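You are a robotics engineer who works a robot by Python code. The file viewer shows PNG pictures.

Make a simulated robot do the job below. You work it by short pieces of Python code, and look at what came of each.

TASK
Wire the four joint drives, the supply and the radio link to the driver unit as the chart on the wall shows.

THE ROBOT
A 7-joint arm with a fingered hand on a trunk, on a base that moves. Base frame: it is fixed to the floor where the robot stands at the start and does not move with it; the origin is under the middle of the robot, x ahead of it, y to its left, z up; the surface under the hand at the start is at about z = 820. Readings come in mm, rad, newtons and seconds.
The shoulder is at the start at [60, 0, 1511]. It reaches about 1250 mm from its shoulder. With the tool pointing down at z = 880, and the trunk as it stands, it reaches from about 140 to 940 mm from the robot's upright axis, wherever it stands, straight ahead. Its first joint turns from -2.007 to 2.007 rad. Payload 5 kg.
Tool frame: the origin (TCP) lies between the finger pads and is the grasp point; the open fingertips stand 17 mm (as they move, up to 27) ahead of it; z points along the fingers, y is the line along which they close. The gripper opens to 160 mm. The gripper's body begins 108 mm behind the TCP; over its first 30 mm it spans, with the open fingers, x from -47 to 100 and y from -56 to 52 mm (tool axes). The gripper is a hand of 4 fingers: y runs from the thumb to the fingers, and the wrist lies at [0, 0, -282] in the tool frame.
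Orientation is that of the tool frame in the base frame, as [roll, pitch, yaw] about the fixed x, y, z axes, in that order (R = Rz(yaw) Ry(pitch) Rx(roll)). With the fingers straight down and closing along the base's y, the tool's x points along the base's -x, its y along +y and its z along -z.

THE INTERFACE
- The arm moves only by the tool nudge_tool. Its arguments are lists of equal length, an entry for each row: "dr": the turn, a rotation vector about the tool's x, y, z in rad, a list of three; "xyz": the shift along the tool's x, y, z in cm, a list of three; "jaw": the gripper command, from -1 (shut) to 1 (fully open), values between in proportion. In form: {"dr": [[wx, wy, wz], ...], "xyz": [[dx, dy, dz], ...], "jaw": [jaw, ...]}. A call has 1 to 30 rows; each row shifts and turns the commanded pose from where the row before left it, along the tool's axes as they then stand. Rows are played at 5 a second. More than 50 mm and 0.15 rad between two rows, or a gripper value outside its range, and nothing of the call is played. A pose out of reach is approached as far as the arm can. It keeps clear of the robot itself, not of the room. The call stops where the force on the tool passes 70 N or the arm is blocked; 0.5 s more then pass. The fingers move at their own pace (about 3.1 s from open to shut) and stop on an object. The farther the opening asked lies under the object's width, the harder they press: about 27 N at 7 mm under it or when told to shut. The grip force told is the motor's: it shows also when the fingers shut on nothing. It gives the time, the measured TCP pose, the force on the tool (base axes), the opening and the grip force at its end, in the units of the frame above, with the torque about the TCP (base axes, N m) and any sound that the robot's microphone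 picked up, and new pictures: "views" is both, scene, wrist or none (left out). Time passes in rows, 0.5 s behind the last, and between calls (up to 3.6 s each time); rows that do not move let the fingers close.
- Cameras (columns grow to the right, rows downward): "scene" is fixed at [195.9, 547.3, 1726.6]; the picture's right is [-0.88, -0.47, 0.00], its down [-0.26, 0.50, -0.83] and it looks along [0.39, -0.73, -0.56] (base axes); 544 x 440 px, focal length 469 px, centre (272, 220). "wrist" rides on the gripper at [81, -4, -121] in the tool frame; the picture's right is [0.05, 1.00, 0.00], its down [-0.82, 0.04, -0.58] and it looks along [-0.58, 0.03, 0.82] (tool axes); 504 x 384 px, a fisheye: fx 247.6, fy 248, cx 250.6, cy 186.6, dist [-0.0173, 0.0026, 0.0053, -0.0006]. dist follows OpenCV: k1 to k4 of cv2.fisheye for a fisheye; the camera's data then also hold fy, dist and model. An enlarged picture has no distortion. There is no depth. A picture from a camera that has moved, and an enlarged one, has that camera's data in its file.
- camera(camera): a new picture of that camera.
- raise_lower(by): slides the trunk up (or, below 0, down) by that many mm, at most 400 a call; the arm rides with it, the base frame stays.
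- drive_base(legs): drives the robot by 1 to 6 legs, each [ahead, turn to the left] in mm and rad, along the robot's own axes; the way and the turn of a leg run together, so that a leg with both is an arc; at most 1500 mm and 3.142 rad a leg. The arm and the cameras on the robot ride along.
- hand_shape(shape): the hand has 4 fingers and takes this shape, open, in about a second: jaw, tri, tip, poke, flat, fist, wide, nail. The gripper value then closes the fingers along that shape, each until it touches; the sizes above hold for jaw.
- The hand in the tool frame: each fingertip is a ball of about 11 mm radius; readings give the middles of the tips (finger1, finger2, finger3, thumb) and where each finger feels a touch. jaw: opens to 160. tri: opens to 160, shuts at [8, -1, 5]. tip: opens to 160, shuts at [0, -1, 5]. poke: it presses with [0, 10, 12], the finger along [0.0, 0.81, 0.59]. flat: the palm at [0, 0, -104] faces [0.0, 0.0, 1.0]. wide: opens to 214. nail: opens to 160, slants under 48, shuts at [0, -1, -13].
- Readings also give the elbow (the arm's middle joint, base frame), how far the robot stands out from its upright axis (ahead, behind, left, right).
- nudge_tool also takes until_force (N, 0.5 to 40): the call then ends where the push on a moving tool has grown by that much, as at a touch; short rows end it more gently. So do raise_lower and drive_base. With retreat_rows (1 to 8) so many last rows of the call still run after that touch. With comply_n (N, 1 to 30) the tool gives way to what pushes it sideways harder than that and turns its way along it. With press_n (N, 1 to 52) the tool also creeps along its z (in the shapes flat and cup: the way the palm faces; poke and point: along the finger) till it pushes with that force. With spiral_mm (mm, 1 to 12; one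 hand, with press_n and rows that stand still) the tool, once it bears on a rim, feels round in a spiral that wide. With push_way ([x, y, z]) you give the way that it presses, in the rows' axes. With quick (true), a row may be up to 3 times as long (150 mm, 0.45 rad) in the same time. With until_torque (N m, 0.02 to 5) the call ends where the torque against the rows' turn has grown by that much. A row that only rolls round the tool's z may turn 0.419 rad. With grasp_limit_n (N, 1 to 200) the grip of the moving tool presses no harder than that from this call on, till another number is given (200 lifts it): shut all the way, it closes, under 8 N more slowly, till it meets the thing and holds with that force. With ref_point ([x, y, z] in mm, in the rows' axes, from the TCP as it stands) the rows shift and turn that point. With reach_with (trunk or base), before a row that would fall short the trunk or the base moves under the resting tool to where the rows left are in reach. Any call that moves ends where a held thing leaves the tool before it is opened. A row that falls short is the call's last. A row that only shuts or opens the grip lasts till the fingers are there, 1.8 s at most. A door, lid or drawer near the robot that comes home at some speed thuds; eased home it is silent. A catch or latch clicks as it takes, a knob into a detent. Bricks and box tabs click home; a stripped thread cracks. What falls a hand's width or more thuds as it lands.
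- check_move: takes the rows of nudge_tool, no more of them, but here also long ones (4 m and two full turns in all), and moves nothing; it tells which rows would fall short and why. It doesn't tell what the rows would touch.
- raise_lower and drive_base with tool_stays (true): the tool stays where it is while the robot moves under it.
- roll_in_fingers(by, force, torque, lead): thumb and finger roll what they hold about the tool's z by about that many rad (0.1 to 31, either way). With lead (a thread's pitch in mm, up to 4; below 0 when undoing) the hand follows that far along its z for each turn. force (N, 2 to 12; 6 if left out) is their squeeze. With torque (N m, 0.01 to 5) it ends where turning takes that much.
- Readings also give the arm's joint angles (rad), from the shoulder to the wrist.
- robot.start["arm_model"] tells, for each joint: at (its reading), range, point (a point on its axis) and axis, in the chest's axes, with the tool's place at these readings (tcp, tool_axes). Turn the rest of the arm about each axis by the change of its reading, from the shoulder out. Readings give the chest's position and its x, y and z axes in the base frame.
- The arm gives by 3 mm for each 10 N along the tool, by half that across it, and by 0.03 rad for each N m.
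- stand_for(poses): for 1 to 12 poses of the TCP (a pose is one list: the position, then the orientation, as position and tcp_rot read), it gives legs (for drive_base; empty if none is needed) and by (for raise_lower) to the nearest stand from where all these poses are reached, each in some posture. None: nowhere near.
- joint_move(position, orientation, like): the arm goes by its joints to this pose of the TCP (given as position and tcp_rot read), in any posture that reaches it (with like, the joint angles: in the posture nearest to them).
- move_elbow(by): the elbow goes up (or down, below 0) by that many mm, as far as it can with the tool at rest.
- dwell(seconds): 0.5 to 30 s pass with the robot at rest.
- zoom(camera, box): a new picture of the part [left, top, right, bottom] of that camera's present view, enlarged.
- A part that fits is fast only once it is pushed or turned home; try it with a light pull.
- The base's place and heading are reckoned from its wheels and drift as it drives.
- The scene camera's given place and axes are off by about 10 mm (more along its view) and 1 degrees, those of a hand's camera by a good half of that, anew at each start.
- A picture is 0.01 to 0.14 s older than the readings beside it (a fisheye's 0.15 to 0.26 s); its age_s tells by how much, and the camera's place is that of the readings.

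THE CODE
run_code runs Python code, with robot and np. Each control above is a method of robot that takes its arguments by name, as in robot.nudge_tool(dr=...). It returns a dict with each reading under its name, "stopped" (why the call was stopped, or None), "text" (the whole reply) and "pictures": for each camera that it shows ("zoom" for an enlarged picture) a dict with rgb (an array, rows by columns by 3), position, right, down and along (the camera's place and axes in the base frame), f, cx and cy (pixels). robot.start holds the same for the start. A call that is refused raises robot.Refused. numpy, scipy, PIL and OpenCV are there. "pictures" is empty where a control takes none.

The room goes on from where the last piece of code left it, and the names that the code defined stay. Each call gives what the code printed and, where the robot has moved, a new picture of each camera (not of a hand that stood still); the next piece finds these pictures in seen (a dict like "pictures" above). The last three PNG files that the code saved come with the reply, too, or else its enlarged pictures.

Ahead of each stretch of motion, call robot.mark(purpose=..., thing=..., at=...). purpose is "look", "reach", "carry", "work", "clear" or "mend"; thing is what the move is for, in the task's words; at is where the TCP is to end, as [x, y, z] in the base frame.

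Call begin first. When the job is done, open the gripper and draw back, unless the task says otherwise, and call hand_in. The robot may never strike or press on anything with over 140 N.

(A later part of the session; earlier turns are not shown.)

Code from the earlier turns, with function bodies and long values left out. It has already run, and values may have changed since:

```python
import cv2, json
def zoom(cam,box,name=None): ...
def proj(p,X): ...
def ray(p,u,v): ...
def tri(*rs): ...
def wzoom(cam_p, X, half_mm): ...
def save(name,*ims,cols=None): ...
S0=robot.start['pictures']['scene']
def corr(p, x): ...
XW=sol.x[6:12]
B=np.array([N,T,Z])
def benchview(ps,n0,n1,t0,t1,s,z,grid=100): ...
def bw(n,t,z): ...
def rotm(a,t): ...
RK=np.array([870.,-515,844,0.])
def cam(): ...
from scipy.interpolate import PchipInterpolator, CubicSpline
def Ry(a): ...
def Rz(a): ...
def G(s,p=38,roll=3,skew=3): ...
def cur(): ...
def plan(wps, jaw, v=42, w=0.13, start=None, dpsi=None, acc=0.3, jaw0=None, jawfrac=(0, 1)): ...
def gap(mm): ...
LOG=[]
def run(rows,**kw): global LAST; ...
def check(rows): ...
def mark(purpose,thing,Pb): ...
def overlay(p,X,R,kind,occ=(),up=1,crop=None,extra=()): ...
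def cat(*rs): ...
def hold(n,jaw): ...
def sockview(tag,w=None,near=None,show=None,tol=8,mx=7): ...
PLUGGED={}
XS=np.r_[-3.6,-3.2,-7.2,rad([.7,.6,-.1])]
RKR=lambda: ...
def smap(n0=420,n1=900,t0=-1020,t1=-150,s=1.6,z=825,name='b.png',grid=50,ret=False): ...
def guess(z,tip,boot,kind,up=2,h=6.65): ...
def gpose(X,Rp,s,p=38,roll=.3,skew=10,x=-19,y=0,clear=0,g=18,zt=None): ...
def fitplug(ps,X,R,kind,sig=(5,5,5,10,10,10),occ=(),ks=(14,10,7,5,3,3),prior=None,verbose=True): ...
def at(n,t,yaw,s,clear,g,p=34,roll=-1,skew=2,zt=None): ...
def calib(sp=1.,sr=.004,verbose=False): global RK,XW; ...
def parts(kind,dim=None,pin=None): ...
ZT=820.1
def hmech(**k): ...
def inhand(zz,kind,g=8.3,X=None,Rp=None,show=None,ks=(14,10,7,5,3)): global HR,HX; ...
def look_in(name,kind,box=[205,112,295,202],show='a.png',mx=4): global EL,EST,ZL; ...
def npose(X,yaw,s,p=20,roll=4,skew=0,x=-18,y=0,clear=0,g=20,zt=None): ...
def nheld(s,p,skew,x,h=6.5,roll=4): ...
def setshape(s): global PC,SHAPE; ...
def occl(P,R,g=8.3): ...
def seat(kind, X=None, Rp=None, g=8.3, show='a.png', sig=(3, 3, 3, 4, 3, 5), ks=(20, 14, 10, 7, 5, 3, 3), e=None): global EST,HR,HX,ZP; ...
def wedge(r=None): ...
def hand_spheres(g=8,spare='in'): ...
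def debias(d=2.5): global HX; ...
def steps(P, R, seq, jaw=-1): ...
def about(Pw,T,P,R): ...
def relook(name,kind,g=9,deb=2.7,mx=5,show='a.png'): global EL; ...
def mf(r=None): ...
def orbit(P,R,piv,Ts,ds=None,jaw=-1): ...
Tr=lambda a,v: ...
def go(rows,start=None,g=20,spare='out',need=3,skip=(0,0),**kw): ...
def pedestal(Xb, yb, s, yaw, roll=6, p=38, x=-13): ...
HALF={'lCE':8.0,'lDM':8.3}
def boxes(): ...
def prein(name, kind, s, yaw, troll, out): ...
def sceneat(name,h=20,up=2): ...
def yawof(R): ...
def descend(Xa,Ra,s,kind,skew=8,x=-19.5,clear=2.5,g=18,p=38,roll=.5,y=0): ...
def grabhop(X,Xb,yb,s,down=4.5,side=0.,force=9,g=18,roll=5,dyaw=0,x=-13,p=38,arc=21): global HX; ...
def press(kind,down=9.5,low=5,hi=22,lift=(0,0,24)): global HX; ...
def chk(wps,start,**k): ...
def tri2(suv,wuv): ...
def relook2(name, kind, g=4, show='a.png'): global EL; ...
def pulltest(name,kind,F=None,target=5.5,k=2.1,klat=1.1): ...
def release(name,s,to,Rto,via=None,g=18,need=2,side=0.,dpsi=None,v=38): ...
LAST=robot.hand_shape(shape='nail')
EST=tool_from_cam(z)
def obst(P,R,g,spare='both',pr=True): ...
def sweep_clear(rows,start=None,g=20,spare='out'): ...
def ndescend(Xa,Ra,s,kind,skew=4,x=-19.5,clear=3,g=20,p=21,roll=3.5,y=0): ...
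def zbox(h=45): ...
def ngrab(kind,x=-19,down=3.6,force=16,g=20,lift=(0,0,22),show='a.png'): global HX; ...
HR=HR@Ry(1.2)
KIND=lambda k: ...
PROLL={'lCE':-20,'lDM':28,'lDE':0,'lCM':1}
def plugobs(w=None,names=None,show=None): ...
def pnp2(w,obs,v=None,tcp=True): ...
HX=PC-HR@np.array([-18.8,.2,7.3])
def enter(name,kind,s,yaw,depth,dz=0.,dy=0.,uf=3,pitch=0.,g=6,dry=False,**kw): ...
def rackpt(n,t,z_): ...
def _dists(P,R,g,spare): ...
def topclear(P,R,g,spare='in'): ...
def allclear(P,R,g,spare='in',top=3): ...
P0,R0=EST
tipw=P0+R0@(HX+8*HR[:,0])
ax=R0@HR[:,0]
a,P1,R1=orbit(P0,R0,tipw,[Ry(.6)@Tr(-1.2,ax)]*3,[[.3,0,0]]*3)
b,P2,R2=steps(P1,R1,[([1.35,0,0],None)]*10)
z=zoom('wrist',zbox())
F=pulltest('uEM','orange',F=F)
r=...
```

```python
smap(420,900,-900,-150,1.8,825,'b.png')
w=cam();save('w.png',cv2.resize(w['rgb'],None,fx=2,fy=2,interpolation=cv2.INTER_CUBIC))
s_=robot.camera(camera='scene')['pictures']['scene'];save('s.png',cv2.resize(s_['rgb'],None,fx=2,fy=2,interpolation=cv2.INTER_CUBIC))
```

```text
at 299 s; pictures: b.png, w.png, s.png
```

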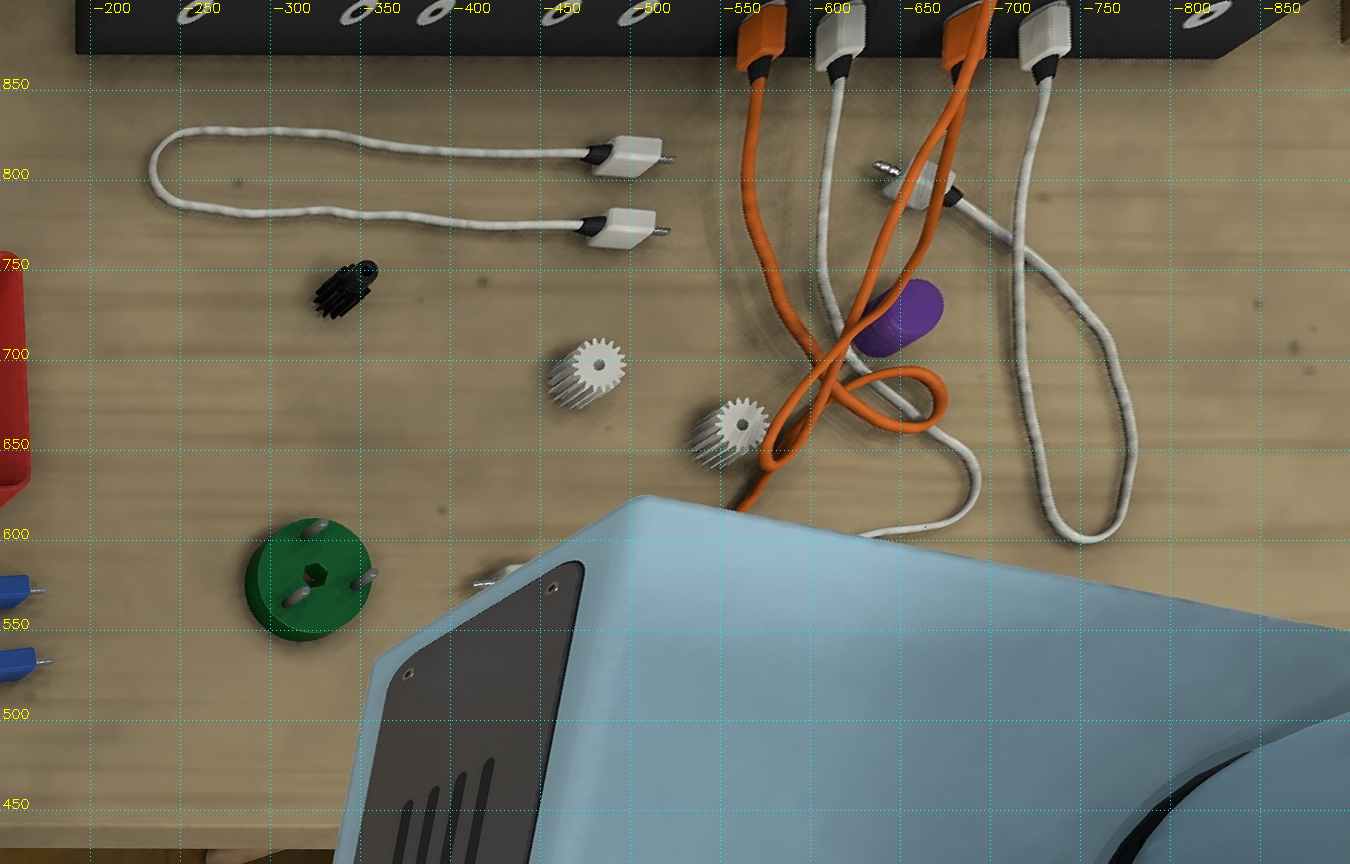

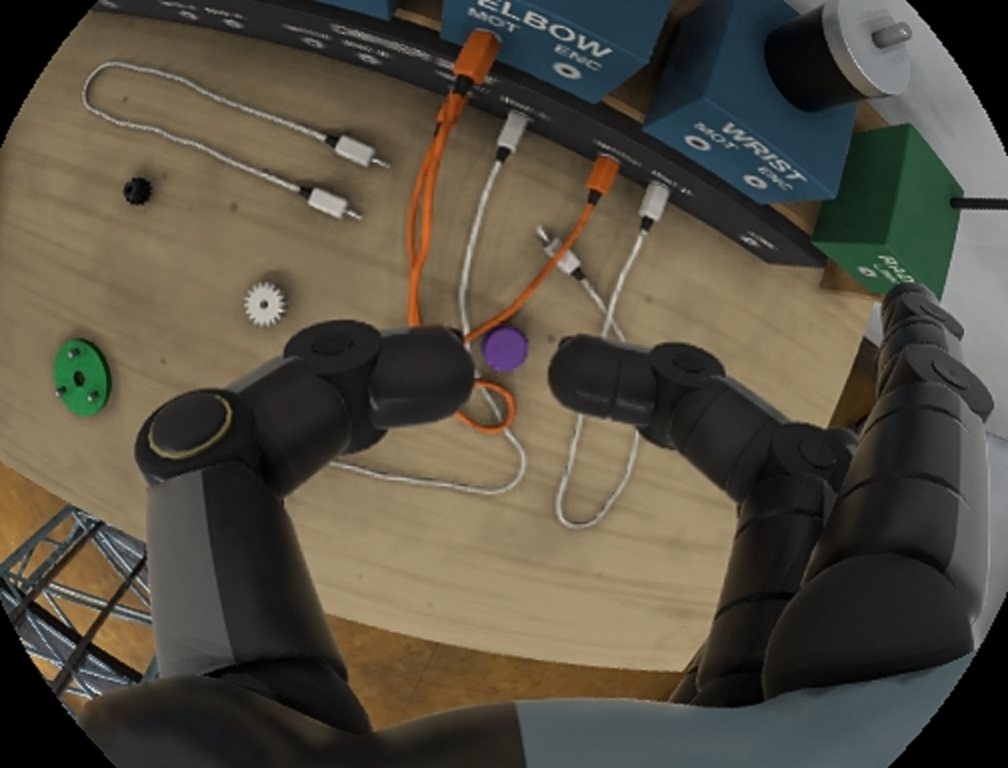

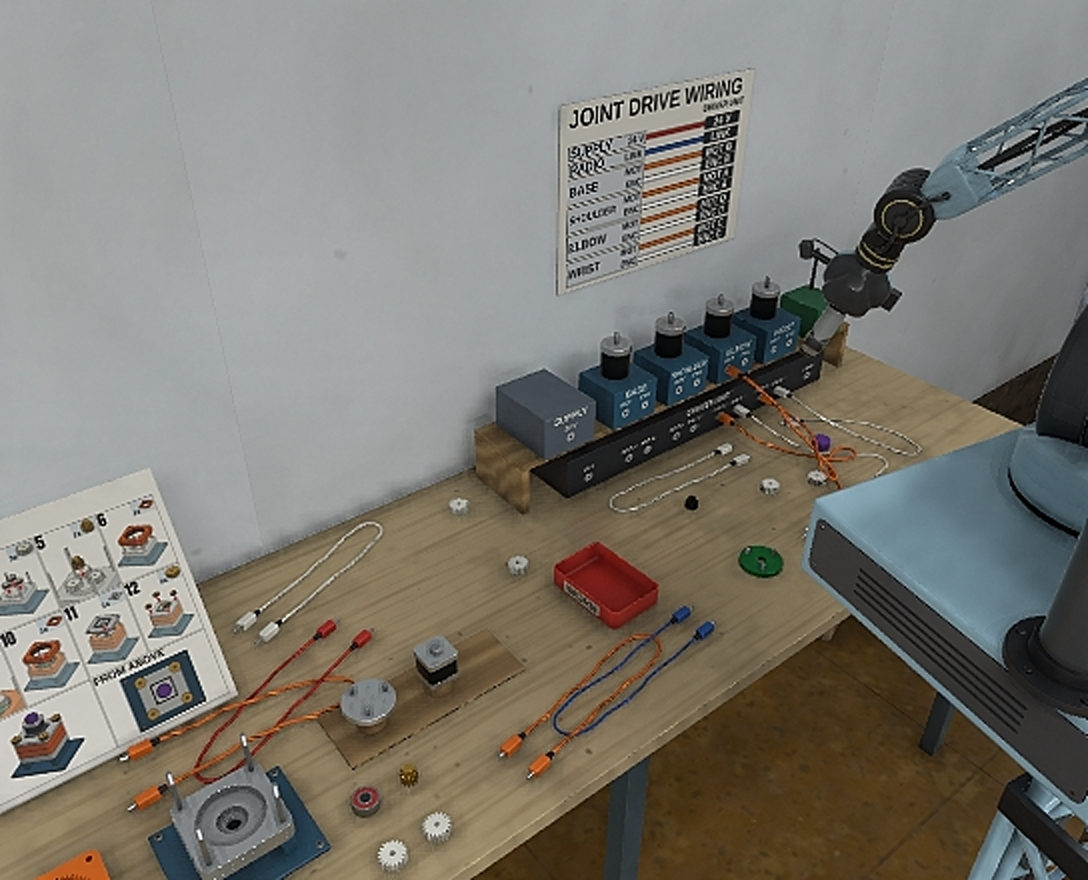

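```python
w=cam();wc=corr(w,XW)
z1=corr(wzoom(wc,bw(785,-680,825),75),XW)
c=corr(S0,XS);uv=proj(c,bw(785,-680,825))
z2=corr(zoom('scene',[int(uv[0]-26),int(uv[1]-21),int(uv[0]+26),int(uv[1]+21)]),XS)
up=lambda z,k=2:cv2.resize(z['rgb'],None,fx=k,fy=k,interpolation=cv2.INTER_CUBIC)
save('a.png',up(z1));save('b.png',up(z2))
print(z1['rgb'].shape,z2['rgb'].shape,cur(),LAST['joints'] if 'joints' in LAST else LAST.keys())
```

```text
(504, 504, 3) (440, 544, 3) (array([ 745.1, -600.9, 1029. ]), array([[ 0.9,  0.3,  0.4],
       [ 0.4, -0.9,  0. ],
       [ 0.4,  0.1, -0.9]])) dict_keys(['stopped', 'text', 't', 'position', 'tcp_rot', 'force', 'ft_torque', 'finger_gap', 'finger_force', 'shape', 'fingertips', 'joint angles', 'elbow', "joints allow a turn about the tool's z of", 'trunk travel left (down, up)', 'robot x, y, heading', 'stands out', 'chest position', 'chest axes', 'pictures'])
at 299 s; pictures: a.png, b.png
```

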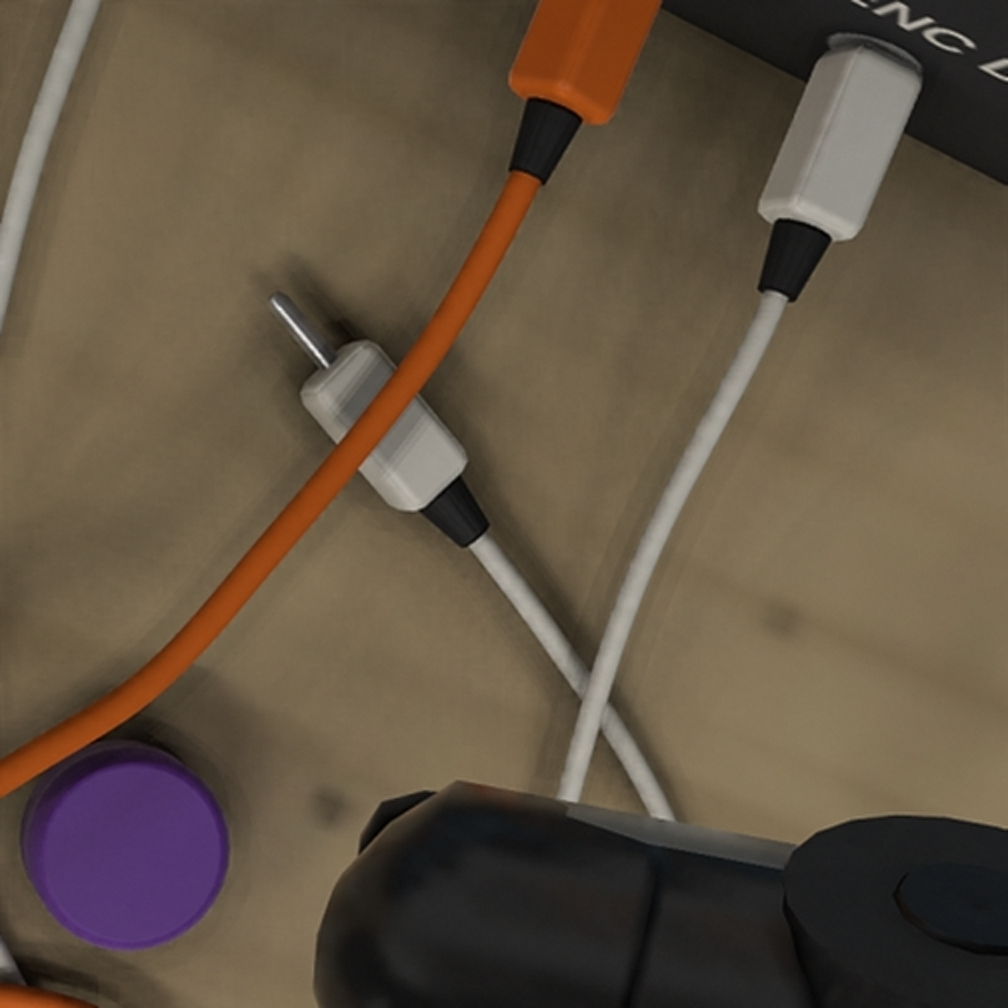

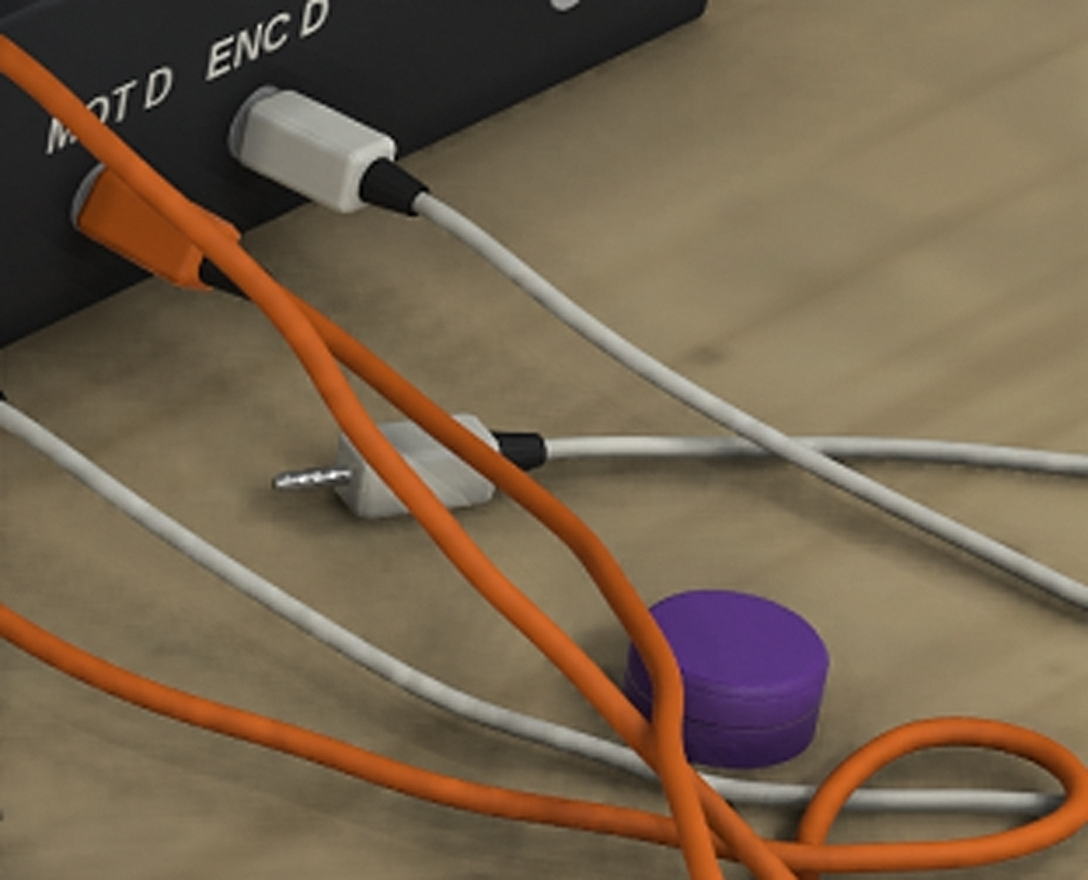

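```python
w,obs=plugobs();v=sockview('now',w=w,mx=4);EL=pnp2(w,obs,v)
z1c=corr(z1,EL)
X,Rp=guess(z1c,(275,297),(478,540),'white');print(X,yawof(Rp))
X,Rp=fitplug([z1c],X,Rp,'white',sig=(4,4,.5,3,1,8),ks=(20,14,10,7,5,3,3))
XB,RB=X,Rp
save('a.png',overlay(z1c,X,Rp,'white',up=2))
# cords: wrist polyline vs scene polyline
def curve3(pa,A_,pb,B_,upa=2,upb=2):
    Bs=np.array(B_,float);d=np.r_[0,np.cumsum(np.linalg.norm(np.diff(Bs,axis=0),axis=1))];f=PchipInterpolator(d,Bs);Q=f(np.linspace(0,d[-1],300))
    out=[]
    for a in A_:
        ra=ray(pa,a[0]/upa,a[1]/upa);best=min((tri(ra,ray(pb,q[0]/upb,q[1]/upb)) for q in Q),key=lambda x:x[1][0]);out.append(np.r_[B@best[0],best[1][0]])
    return np.array(out)
print(curve3(z1c,[(525,180),(490,260),(440,340),(390,405),(330,480),(240,590),(160,675),(100,715),(20,765)],z2,[(250,290),(320,330),(400,395),(480,460),(560,520),(620,600),(665,680),(670,760),(690,820)]))
print(curve3(z1c,[(772,300),(730,400),(680,490),(630,600),(598,690),(570,795)],z2,[(420,202),(500,258),(600,335),(700,400),(790,452),(900,510),(1080,600)]))
```

```text
lCE [-0.1 -0.6  0.1] [-7.8 -0.3 -0.5]
lDM [-1.5 -0.6  0.2] [15.5 -1.   0.7]
lDE [-1.2 -1.   0. ] [2.4 0.  1.3]
lCM [-1.4 -0.1 -0. ] [ 2.9 -0.1 -1.5]
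uEM [-0.8 -0.5  0.2] [-33.2  -1.   -0.7]
pnp2 ['lCE', 'lDM', 'lDE', 'lCM', 'uEM'] ['lBE', 'lBM', 'lL', 'uEE', 'uSE', 'uWE', 'uWM'] cost 5.4 shift [ 0.7  0.6 -0.9] turn [0.09 0.04 0.01]
[ 802.6 -647.4  826.8] 64.86779179703558
plug [ 802.9 -646.6  826.8] rpy [-0.7 -0.2 65.1] rms 0.12 sd [0.09 0.17 0.49 1.37 0.94 0.32]
[[ 836.3 -659.8  841.2    0. ]
 [ 824.1 -659.7  840.9    0.1]
 [ 810.9 -657.4  840.4    0.1]
 [ 799.4 -654.1  840.4    0. ]
 [ 785.8 -649.8  841.     0.1]
 [ 765.7 -642.9  843.3    0.1]
 [ 749.6 -636.   845.1    0. ]
 [ 740.9 -629.5  847.2    0. ]
 [ 730.1 -620.5  850.4    0. ]]
[[ 835.2 -701.1  845.4    0.1]
 [ 820.3 -703.2  841.5    0.1]
 [ 805.5 -702.8  838.7    0.1]
 [ 787.6 -704.2  834.5    0.1]
 [ 773.1 -706.5  831.6    0.1]
 [ 755.8 -711.2  827.4    0. ]]
at 299 s; pictures: a.png
```

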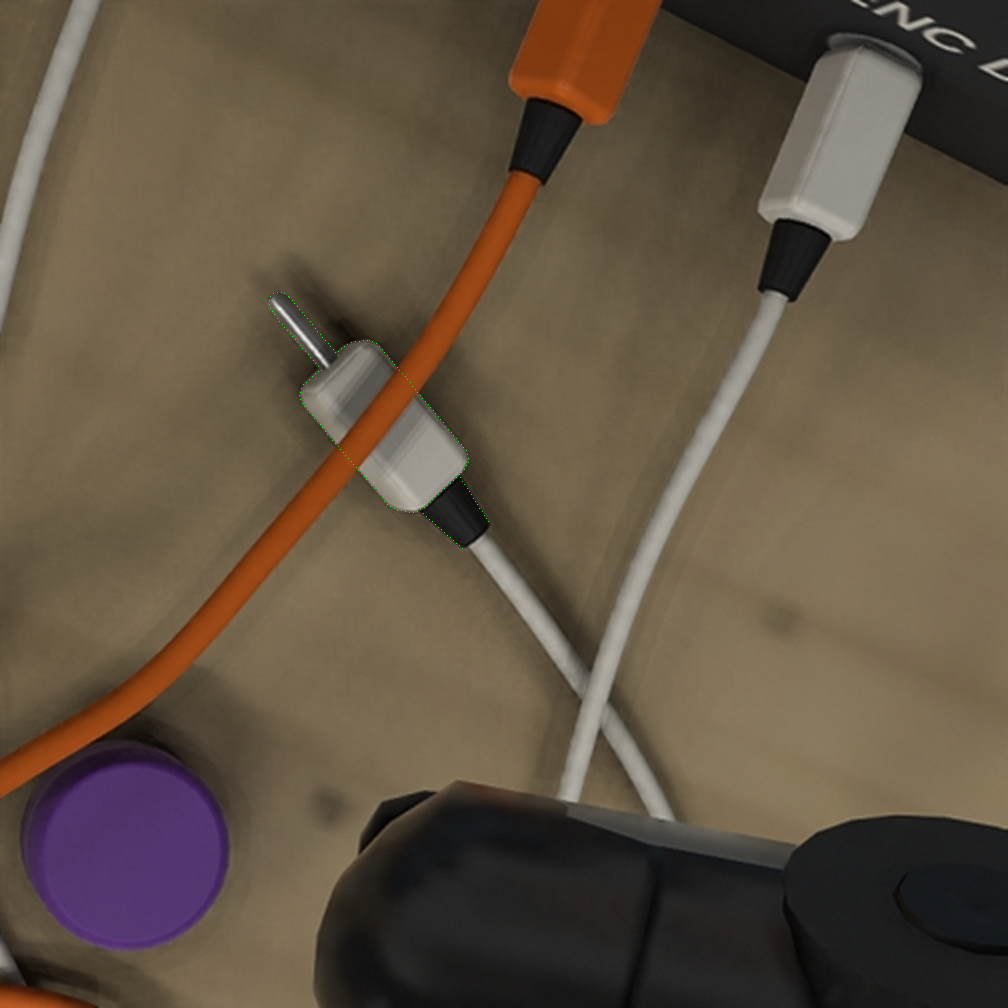

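```python
wc=corr(w,XW)
z3=corr(corr(wzoom(wc,bw(770,-560,860),95),XW),EL)
uv=proj(c,bw(750,-575,865))
z4=corr(zoom('scene',[int(uv[0]-45),int(uv[1]-36),int(uv[0]+45),int(uv[1]+36)]),XS)
save('a.png',up(z3));save('b.png',up(z4))
z5=corr(corr(wzoom(wc,bw(790,-490,826),50),XW),EL);save('c.png',up(z5))
```

```text
at 299 s; pictures: a.png, b.png, c.png
```

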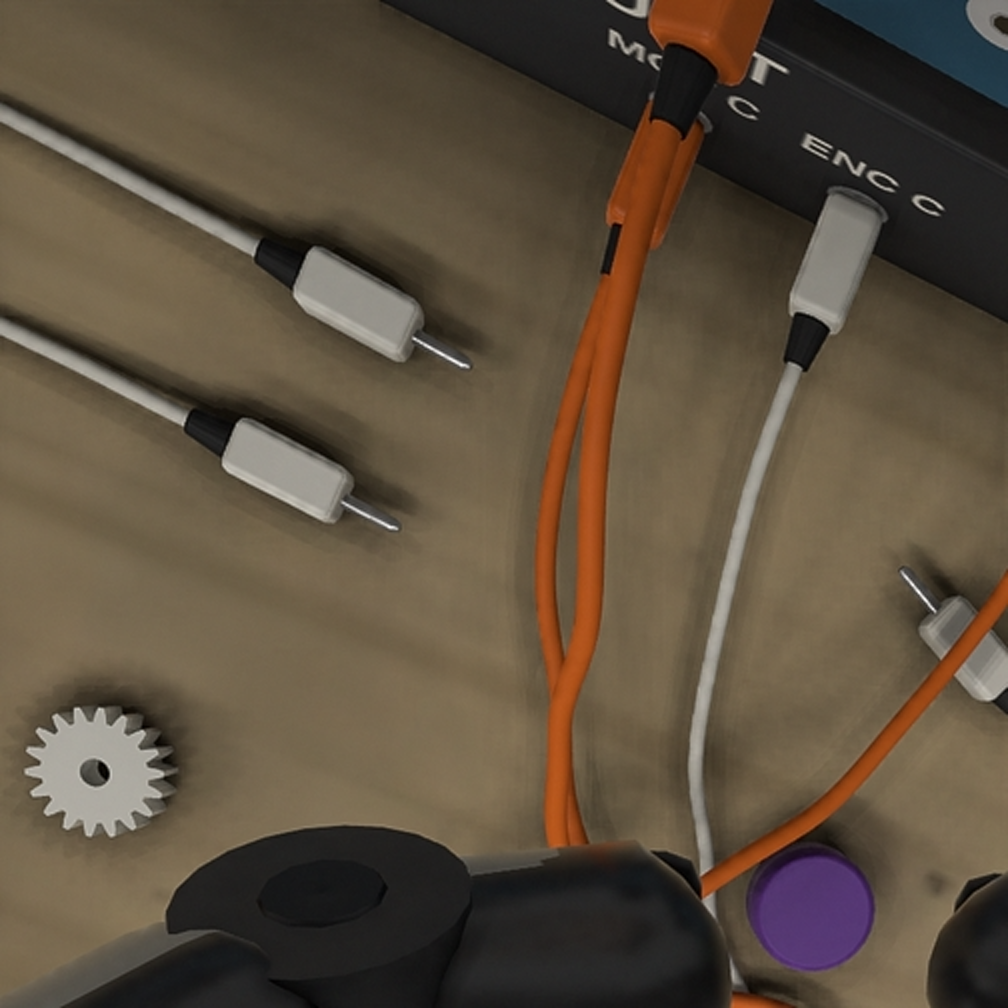

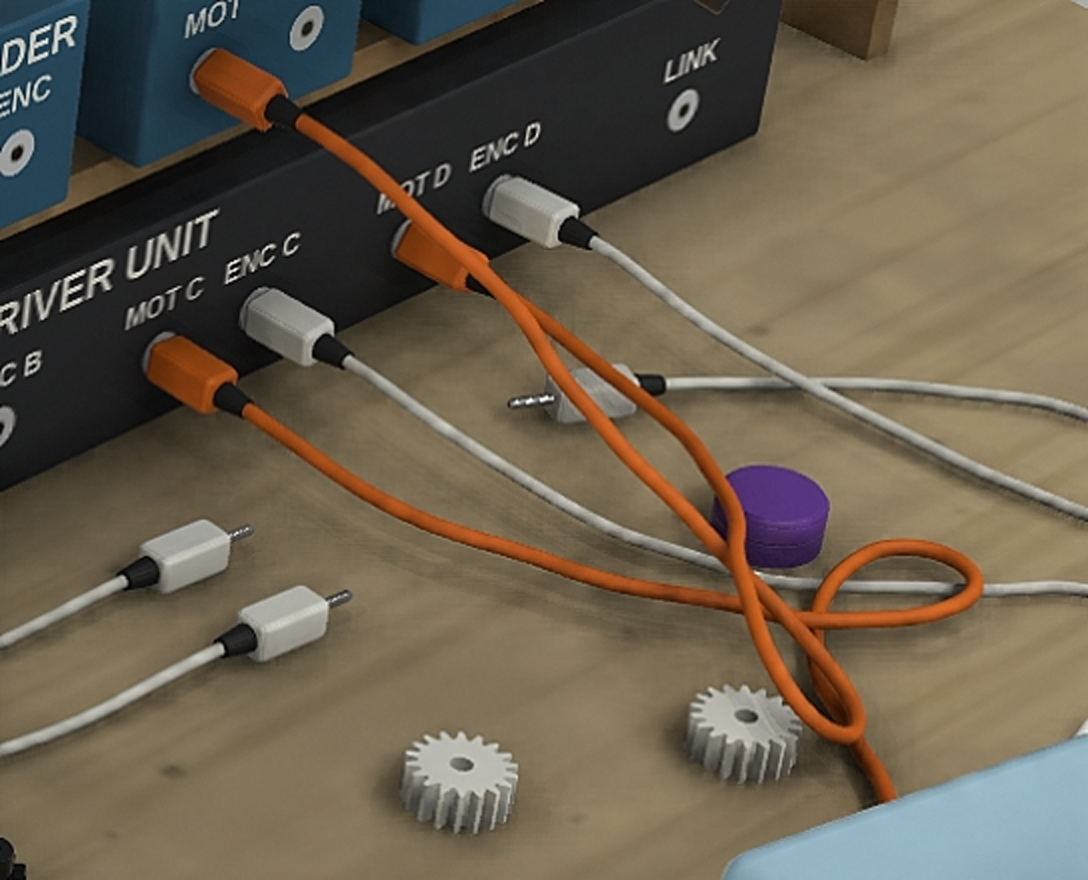

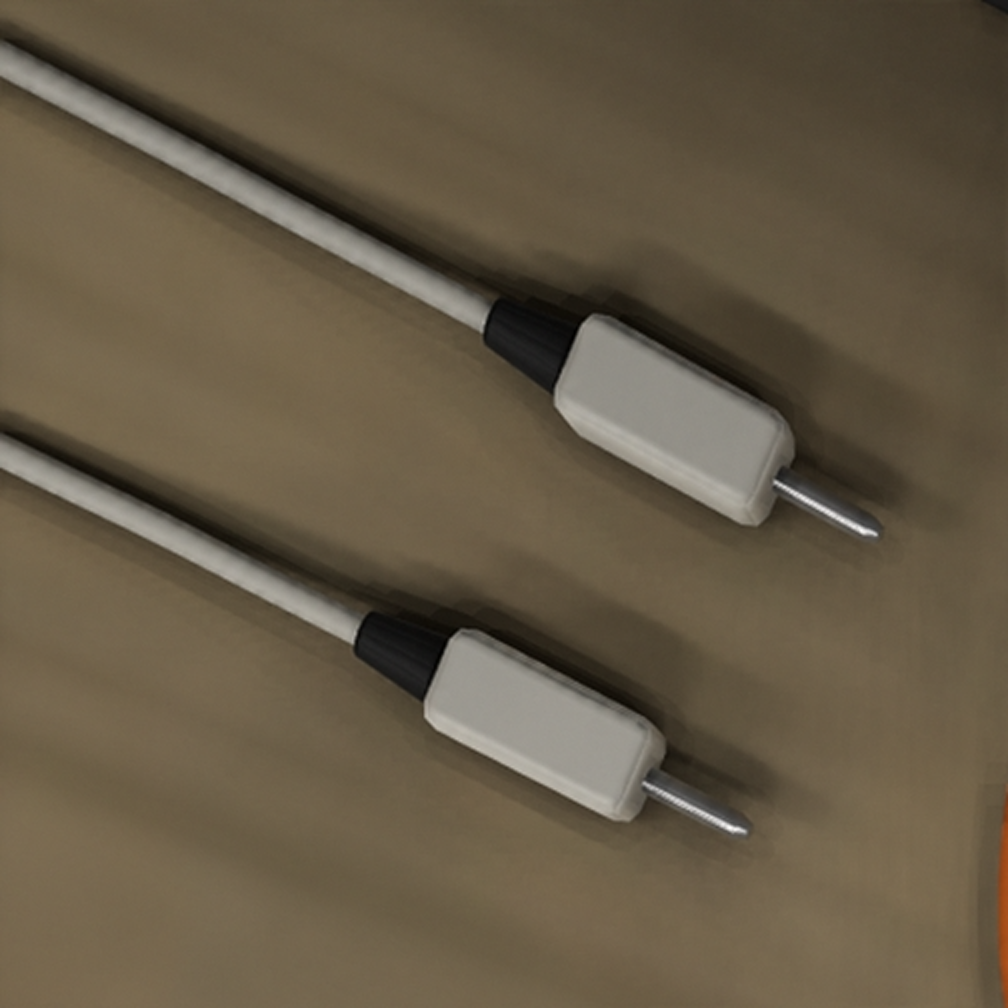

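```python
X,Rp=guess(z5,(750,828),(358,637),'white');XW1a,RW1a=fitplug([z5],X,Rp,'white',sig=(4,4,.5,3,1,8),ks=(20,14,10,7,5,3,3))
X,Rp=guess(z5,(880,532),(488,318),'white');XW1b,RW1b=fitplug([z5],X,Rp,'white',sig=(4,4,.5,3,1,8),ks=(20,14,10,7,5,3,3))
O1U=curve3(z3,[(662,125),(635,240),(605,370),(592,480),(590,600),(568,690),(558,780),(560,840)],z4,[(300,122),(380,178),(450,245),(520,320),(570,390),(640,465),(720,550),(780,610),(830,665),(855,720)]);print(O1U)
print(LAST['joint angles'],LAST["joints allow a turn about the tool's z of"])
setshape('tip')
for p in(20,30):
  for sk in(-8,-4,0):
    P,R=gpose(XB,RB,1,p=p,roll=3,skew=sk,x=-20,clear=0,g=18,zt=ZT)
    rows=plan([(np.array([720,-640,1020.]),None),(P+[-3,-8,60],R),(P,R)],gap(18),dpsi='ccw')
    print(p,sk,P,allclear(P,R,18,'out'));obst(P,R,18,'out');check(rows)
setshape('nail')
```

```text
plug [ 771.5 -506.3  826.8] rpy [ -1.4  -0.2 -94.9] rms 0.14 sd [0.05 0.14 0.48 0.72 0.92 0.18]
plug [ 811.2 -509.7  826.8] rpy [ -0.4  -0.2 -95.1] rms 0.13 sd [0.08 0.13 0.48 0.81 0.9  0.2 ]
[[ 837.  -552.9  938.3    0.2]
 [ 821.5 -554.6  935.4    0. ]
 [ 803.1 -556.5  929.9    0.1]
 [ 787.5 -560.2  920.8    0.1]
 [ 769.3 -566.6  907.2    0. ]
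 [ 752.1 -568.5  894.8    0.1]
 [ 733.8 -572.8  880.6    0. ]
 [ 720.7 -577.9  870.1    0.1]]
[1.211, 1.059, 0.953, 1.932, 1.765, -0.475, -1.574] [5.411, -1.396]
20 -8 [ 793.3 -666.1  842.6] thnail/table 0.7, f2nail/table 3.6, th/table 4.6
   things: spare/cap 20.3, sparenail/gear1 42.6, sparenail/gear2 86.3
34 rows: would fall short: row 11, 12, 13, 14, 15, 16, 17, 18, 19, 20, 21, 22, 23, 24, 25, 26, 27, 28, 29, 30 (row 11: joint 7 at its end (1 is at the shoulder); short by 3.0 mm and 0.14 rad; another posture of the arm reaches the last pose; with reach_with the robot looks for a place from which the rows are in reach)
fingertips at the last pose, as now bent (base frame): [[353.0, -847.0, 854.0], [434.0, -919.0, 856.0], [402.0, -818.0, 872.0], [456.0, -954.0, 855.0]]
20 -4 [ 793.4 -666.1  842.6] thnail/table 0.7, f2nail/table 3.6, th/table 4.6
   things: spare/cap 21.4, sparenail/gear1 42.8, sparenail/gear2 92.2
34 rows: would fall short: row 11, 12, 13, 14, 15, 16, 17, 18, 19, 20, 21, 22, 23, 24, 25, 26, 27, 28, 29, 30 (row 11: joint 7 at its end (1 is at the shoulder); short by 4.0 mm and 0.175 rad; another posture of the arm reaches the last pose; with reach_with the robot looks for a place from which the rows are in reach)
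fingertips at the last pose, as now bent (base frame): [[347.0, -854.0, 854.0], [433.0, -919.0, 856.0], [394.0, -821.0, 872.0], [458.0, -954.0, 855.0]]
20 0 [ 793.5 -666.2  842.6] thnail/table 0.7, f2nail/table 3.6, th/table 4.6
   things: f2/cap 22.9, spare/gear1 44.6, sparenail/gear2 99.0
35 rows: would fall short: row 10, 11, 12, 13, 14, 15, 16, 17, 18, 19, 20, 21, 22, 23, 24, 25, 26, 27, 28, 29, 30 (row 10: joint 7 at its end (1 is at the shoulder); short by 3.0 mm and 0.157 rad; another posture of the arm reaches the last pose; with reach_with the robot looks for a place from which the rows are in reach)
fingertips at the last pose, as now bent (base frame): [[342.0, -861.0, 854.0], [433.0, -921.0, 856.0], [387.0, -825.0, 872.0], [460.0, -953.0, 855.0]]
30 -8 [ 792.8 -666.8  842.4] thnail/table 0.8, f2nail/table 3.8, th/table 4.7
   things: spare/cap 17.3, sparenail/gear1 45.0, sparenail/gear2 92.2
34 rows: would fall short: row 11, 12, 13, 14, 15, 16, 17, 18, 19, 20, 21, 22, 23, 24, 25, 26, 27, 28, 29, 30 (row 11: joint 7 at its end (1 is at the shoulder); short by 2.0 mm and 0.105 rad; another posture of the arm reaches the last pose; with reach_with the robot looks for a place from which the rows are in reach)
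fingertips at the last pose, as now bent (base frame): [[352.0, -847.0, 848.0], [432.0, -920.0, 855.0], [398.0, -820.0, 876.0], [454.0, -956.0, 854.0]]
30 -4 [ 792.9 -666.9  842.4] thnail/table 0.8, f2nail/table 3.8, th/BlDE 3.9
   things: spare/cap 19.1, sparenail/gear1 46.0, sparenail/gear2 98.4
34 rows: would fall short: row 11, 12, 13, 14, 15, 16, 17, 18, 19, 20, 21, 22, 23, 24, 25, 26, 27, 28, 29, 30 (row 11: joint 7 at its end (1 is at the shoulder); short by 3.0 mm and 0.14 rad; another posture of the arm reaches the last pose; with reach_with the robot looks for a place from which the rows are in reach)
fingertips at the last pose, as now bent (base frame): [[346.0, -854.0, 848.0], [431.0, -921.0, 855.0], [390.0, -824.0, 876.0], [455.0, -955.0, 854.0]]
30 0 [ 793.1 -667.   842.4] thnail/table 0.8, th/BlDE 3.0, f2nail/table 3.8
   things: spare/cap 21.7, sparenail/gear1 48.5, sparenail/gear2 105.3
35 rows: would fall short: row 10, 11, 12, 13, 14, 15, 16, 17, 18, 19, 20, 21, 22, 23, 24, 25, 26, 27, 28, 29, 30 (row 10: joint 7 at its end (1 is at the shoulder); short by 3.0 mm and 0.122 rad; another posture of the arm reaches the last pose; with reach_with the robot looks for a place from which the rows are in reach)
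fingertips at the last pose, as now bent (base frame): [[341.0, -862.0, 848.0], [430.0, -923.0, 855.0], [383.0, -829.0, 876.0], [457.0, -955.0, 854.0]]
at 299 s; pictures: scene, wrist
```

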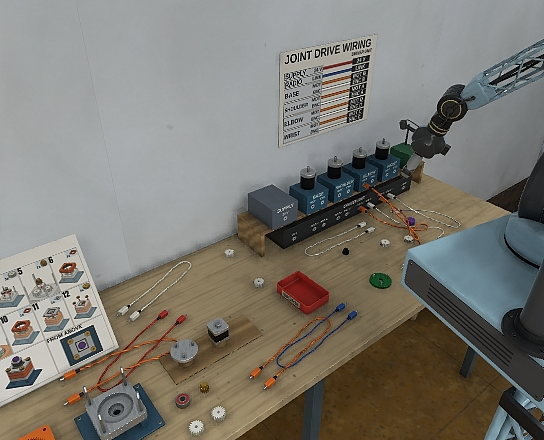

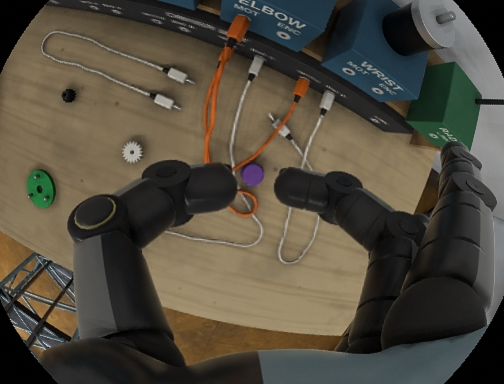

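```python
for i,l in enumerate(LOG):
    P=B@np.array(l['position'])
    print(i,'%.1f'%l['t'],np.round(P).astype(int),l.get('shape'),'gap %.1f F %.1f'%(l['finger_gap'],l['finger_force']),(l['stopped'] or '')[:50],np.round(l['joint angles'][4:],1))
setshape('tip')
P,R=gpose(XB,RB,1,p=22,roll=3,skew=0,x=-20,clear=0,g=18,zt=ZT)
rows=plan([(np.array([735,-640,1000.]),None),(P+[-3,-8,60],R),(P,R)],gap(18),dpsi='cw');check(rows)
setshape('nail')
```

```text
0 33.1 [ 601 -440  875] tip gap 33.3 F 0.1  [ 0.1  0.3 -0.7]
1 34.7 [ 604 -459  845] tip gap 18.5 F 0.1  [ 0.1  0.4 -0.7]
2 37.0 [ 604 -458  840] tip gap 18.5 F 0.0 stopped in row 9: the force on the tool changed by [ 0.1  0.4 -0.7]
3 38.1 [ 609 -443  840] tip gap 18.4 F 0.0  [ 0.1  0.3 -0.7]
4 40.0 [ 611 -445  840] tip gap 8.3 F 12.4  [ 0.1  0.3 -0.7]
5 42.0 [ 614 -455  910] tip gap 8.3 F 12.2  [ 0.2  0.4 -0.6]
6 45.3 [ 802 -588  865] tip gap 8.3 F 8.2  [ 0.4 -0.7 -0.3]
7 46.7 [ 807 -589  858] tip gap 7.5 F 11.9  [ 0.4 -0.7 -0.3]
8 48.2 [ 833 -587  856] tip gap 7.5 F 11.5  [ 0.3 -0.8 -0.3]
9 50.8 [ 841 -588  857] tip gap 7.5 F 11.5 stopped in row 11: the force on the tool changed b [ 0.3 -0.8 -0.3]
10 53.4 [ 851 -586  858] tip gap 8.2 F 12.0  [ 0.4 -0.8 -0.3]
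11 56.4 [ 833 -590  851] tip gap 16.3 F 0.0  [ 0.5 -0.6 -0.3]
12 58.5 [ 831 -590  851] tip gap 2.6 F 7.7  [ 0.5 -0.6 -0.3]
13 60.8 [ 835 -590  853] tip gap 3.1 F 18.1  [ 0.5 -0.6 -0.3]
14 62.2 [ 835 -589  852] tip gap 1.3 F 8.6  [ 0.5 -0.6 -0.3]
15 63.4 [ 834 -589  852] tip gap 0.1 F 18.1  [ 0.5 -0.6 -0.3]
16 66.5 [ 822 -589  896] tip gap 21.6 F 0.0  [ 0.6 -0.6 -0.3]
17 70.9 [ 569 -728  873] tip gap 21.7 F 0.1  [-0.3  1.4 -1.3]
18 74.2 [ 562 -709  843] tip gap 21.7 F 0.1  [-0.3  1.3 -1.3]
19 75.6 [ 556 -706  840] tip gap 17.4 F 0.2  [-0.3  1.3 -1.3]
20 78.6 [ 569 -717  911] tip gap 8.3 F 9.0  [-0.2  1.4 -1.3]
21 81.6 [ 655 -719  984] tip gap 0.1 F 8.8 stopped in row 13: the held thing left the tool; t [ 0.4  0.6 -0.8]
22 84.2 [ 626 -661  878] tip gap 19.8 F 0.1  [-0.   1.2 -1. ]
23 87.6 [ 624 -658  841] tip gap 18.2 F 0.0  [ 0.   1.1 -1. ]
24 90.8 [ 640 -673  913] tip gap 7.7 F 3.4  [ 0.   1.2 -0.9]
25 94.7 [ 831 -657  857] tip gap 6.2 F 3.9  [ 0.5 -0.7 -0.5]
26 99.4 [ 826 -652  840] tip gap 26.5 F 0.0  [ 1.1 -0.2 -0.8]
27 100.9 [ 822 -642  842] tip gap 17.7 F 0.1  [ 1.1 -0.3 -0.7]
28 105.5 [ 701 -663  956] tip gap 19.5 F 0.0  [ 0.1  0.4 -1. ]
29 109.3 [ 828 -648  871] tip gap 19.5 F 0.0  [-0.8  0.7 -2.8]
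30 111.0 [ 831 -648  840] tip gap 18.1 F 0.1  [-0.9  0.7 -2.8]
31 113.2 [ 832 -646  840] tip gap 16.6 F 0.0 stopped in row 8: the force on the tool changed by [-0.9  0.7 -2.8]
32 115.1 [ 830 -646  840] tip gap 10.7 F 12.0  [-0.8  0.7 -2.8]
33 117.8 [ 831 -661  855] tip gap 10.9 F 8.7  [-0.7  0.4 -2.1]
34 120.8 [ 745 -691  925] tip gap 39.0 F 0.1  [-0.9  0.7 -2.6]
35 125.3 [ 745 -691  925] nail gap 21.2 F 0.0  [-0.9  0.7 -2.6]
36 127.4 [ 827 -642  827] nail gap 21.2 F 0.0  [-0.9  0.7 -2.5]
37 128.9 [ 827 -644  822] nail gap 19.8 F 0.1 stopped in row 5: the force on the tool changed by [-0.9  0.7 -2.5]
38 131.2 [ 827 -642  821] nail gap 9.1 F 10.0  [-0.9  0.8 -2.5]
39 132.5 [ 822 -649  834] nail gap 8.7 F 9.5  [-0.9  0.8 -2.5]
40 135.1 [ 799 -660  836] nail gap 8.1 F 4.4  [-0.8  0.4 -1.7]
41 137.3 [ 812 -659  826] nail gap 8.1 F 10.0  [-0.8  0.4 -1.7]
42 143.1 [ 812 -658  826] nail gap 22.8 F 0.1  [-0.9  0.4 -2. ]
43 145.2 [ 809 -657  822] nail gap 22.9 F 0.1  [-0.9  0.8 -2.6]
44 147.9 [ 809 -657  836] nail gap 8.1 F 7.6  [-0.9  0.8 -2.6]
45 150.6 [ 835 -657  837] nail gap 7.6 F 7.6  [-0.8  0.5 -2.1]
46 153.4 [ 848 -657  839] nail gap 7.3 F 15.4 stopped in row 8: the force on the tool changed by [-0.7  0.6 -2.1]
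47 155.6 [ 850 -659  840] nail gap 7.0 F 18.2 stopped in row 7: the force on the tool changed by [-0.7  0.6 -2.2]
48 156.9 [ 849 -660  839] nail gap 7.1 F 17.6  [-0.7  0.6 -2.2]
49 158.2 [ 850 -657  839] nail gap 7.7 F 13.0  [-0.7  0.6 -2.2]
50 159.3 [ 850 -658  839] nail gap 7.1 F 22.6  [-0.7  0.6 -2.2]
51 161.1 [ 851 -660  840] nail gap 7.4 F 21.9 stopped in row 6: the force on the tool changed by [-0.7  0.6 -2.2]
52 163.2 [ 851 -658  840] nail gap 7.4 F 16.0  [-0.7  0.6 -2.2]
53 165.1 [ 850 -659  839] nail gap 7.5 F 7.2  [-0.7  0.6 -2.2]
54 167.6 [ 850 -656  840] nail gap 6.7 F 21.8  [-0.5  0.9 -2.3]
55 169.7 [ 852 -657  841] nail gap 6.9 F 22.2  [-0.5  0.9 -2.3]
56 171.2 [ 854 -657  840] nail gap 7.1 F 27.2  [-0.5  0.9 -2.3]
57 172.7 [ 853 -655  840] nail gap 6.8 F 26.7  [-0.5  0.9 -2.3]
58 174.4 [ 854 -656  841] nail gap 6.7 F 27.0  [-0.5  0.9 -2.3]
59 176.8 [ 854 -656  841] nail gap 17.9 F 0.1  [-0.5  0.9 -2.3]
60 179.0 [ 841 -656  831] nail gap 22.3 F 0.2  [-0.7  0.7 -2.2]
61 180.9 [ 838 -655  832] nail gap 2.8 F 22.1  [-0.7  0.7 -2.2]
62 183.6 [ 844 -653  830] nail gap 2.5 F 22.5  [-0.7  0.7 -2.2]
63 185.1 [ 842 -653  830] nail gap 1.4 F 21.9  [-0.7  0.7 -2.2]
64 187.5 [ 794 -658  906] nail gap 22.5 F 0.1  [-0.6  0.4 -1.5]
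65 188.9 [ 716 -678  916] nail gap 22.0 F 0.0  [-0.6  0.3 -1.3]
66 193.1 [ 688 -728  891] tip gap 21.7 F 16.7  [-0.   1.3 -0.8]
67 194.8 [ 666 -725  843] tip gap 18.3 F 0.0  [ 0.1  1.1 -0.7]
68 196.6 [ 666 -724  842] tip gap 8.9 F 9.4  [ 0.1  1.  -0.7]
69 198.4 [ 704 -728  853] tip gap 8.6 F 9.3  [ 0.   1.1 -0.8]
70 199.9 [ 705 -727  844] tip gap 7.5 F 8.1  [ 0.   1.1 -0.8]
71 202.7 [ 707 -727  869] tip gap 4.3 F 6.1  [ 0.   1.1 -0.8]
72 206.3 [ 829 -700  850] tip gap 2.6 F 6.1  [ 0.6 -0.2 -0.2]
73 208.7 [ 840 -699  848] tip gap 3.6 F 19.9  [ 0.6 -0.2 -0.2]
74 211.2 [ 849 -699  848] tip gap 4.0 F 20.0  [ 0.6 -0.2 -0.2]
75 212.1 [ 850 -699  848] tip gap 4.5 F 19.8  [ 0.6 -0.3 -0.2]
76 213.7 [ 849 -699  848] tip gap 4.1 F 20.3  [ 0.6 -0.3 -0.2]
77 215.7 [ 793 -698  923] tip gap 18.4 F 0.2  [ 0.5  0.  -0.3]
78 220.5 [853 123 893] tip gap 19.2 F 0.1  [ 0.7 -1.   0. ]
79 222.0 [855 124 842] tip gap 18.6 F 0.0  [ 0.6 -0.9  0. ]
80 225.3 [882  94 854] tip gap 8.2 F 3.7  [ 0.6 -0.9 -0. ]
81 226.7 [882  95 846] tip gap 7.8 F 3.7  [ 0.6 -0.9 -0. ]
82 228.1 [882  93 868] tip gap 6.6 F 10.1  [ 0.6 -0.9 -0. ]
83 232.4 [ 789   34 1400] tip gap 4.8 F 9.6  [ 1.4 -1.1 -0.1]
84 246.6 [ 563 -418 1399] tip gap 5.2 F 9.9  [ 1.7 -1.3 -0.6]
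85 258.6 [ 827 -547  852] tip gap 3.4 F 11.6  [ 0.9 -1.1 -1. ]
86 261.2 [ 843 -547  852] tip gap 4.3 F 24.9 stopped in row 11: the force on the tool changed b [ 0.9 -1.  -0.9]
87 262.7 [ 843 -547  851] tip gap 4.5 F 9.9  [ 0.8 -1.  -0.8]
88 265.8 [ 852 -548  851] tip gap 5.2 F 27.1  [ 0.8 -1.1 -0.8]
89 267.3 [ 849 -547  851] tip gap 4.2 F 27.2  [ 0.8 -1.  -0.8]
90 274.5 [ 590 -558  985] tip gap 19.1 F 0.1  [ 0.1  0.8 -1.1]
91 278.7 [ 565 -659  862] nail gap 22.4 F 0.1  [-0.2  0.8 -1.5]
92 280.0 [ 568 -657  823] nail gap 20.7 F 0.1  [-0.3  0.8 -1.5]
93 282.8 [ 566 -657  842] nail gap 6.8 F 6.8  [-0.3  0.8 -1.5]
94 289.1 [ 832 -558  935] nail gap 5.9 F 12.0  [ 1.  -1.  -0.4]
95 291.7 [ 850 -558  933] nail gap 5.6 F 27.1 stopped in row 11: the force on the tool changed b [ 1.  -1.  -0.5]
96 294.7 [ 858 -557  936] nail gap 6.2 F 26.9  [ 1.  -1.  -0.5]
97 296.2 [ 857 -556  936] nail gap 5.6 F 26.8  [ 1.  -1.  -0.5]
98 299.0 [ 745 -601 1029] nail gap 19.2 F 0.0  [ 1.8 -0.5 -1.6]
24 rows: every row is in reach
fingertips at the last pose, as now bent (base frame): [[342.0, -861.0, 852.0], [432.0, -921.0, 855.0], [386.0, -826.0, 873.0], [459.0, -954.0, 855.0]]
at 299 s; pictures: scene, wrist
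```

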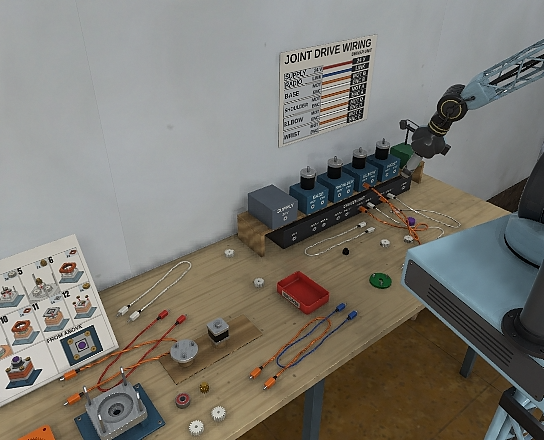

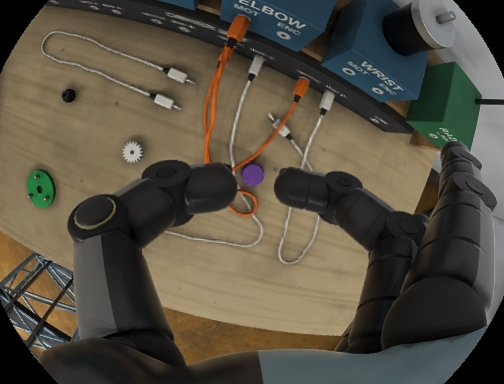

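```python
setshape('nail')
Cc=np.array([748,-738,822.])
P,R=npose(Cc,28,-1,p=15,roll=3.5,skew=0,x=0,clear=35,g=22)
print(P,allclear(P,R,22,'out'));obst(P,R,22,'out')
P2,R2=npose(Cc,28,-1,p=15,roll=3.5,skew=0,x=0,clear=0,g=22);print(P2,allclear(P2,R2,22,'out'));obst(P2,R2,22,'out')
rows=plan([(P+[-3,25,60],None),(P,R)],gap(22))
mark('mend','white cable of ENC D (draw its free plug out from under the orange cord)',P2)
r=go(rows,g=22)
w=cam();wc=corr(w,XW);z=corr(wzoom(wc,bw(755,-728,822),55),XW);save('a.png',up(z))
```

```text
[ 751.7 -737.6  855.4] sparenail/driver 29.5, spare/driver 30.7, th/table 35.1
   things: th/cap 38.6, th/gear1 121.4, th/gear2 185.6
[ 751.7 -737.6  820.4] th/table 0.1, thnail/table 0.8, f2nail/table 1.2
   things: th/cap 17.4, th/gear1 108.5, th/gear2 177.1
path clearance [83, 82, 65, 43, 38, 33, 31, 29] things min 39 at row 7
t 301.2 P [ 751.6 -737.2  856. ] psi 208.7 F [-0.2  0.5  0.3] gap 21.9 0.0 q [ 1.18  1.47  0.95  1.41  1.92 -0.73 -2.21] ch 1348.8 stopped: None
   > joints allow a turn about the tool's z of: [5.76, -0.698]
at 301 s; pictures: scene, wrist, a.png
```

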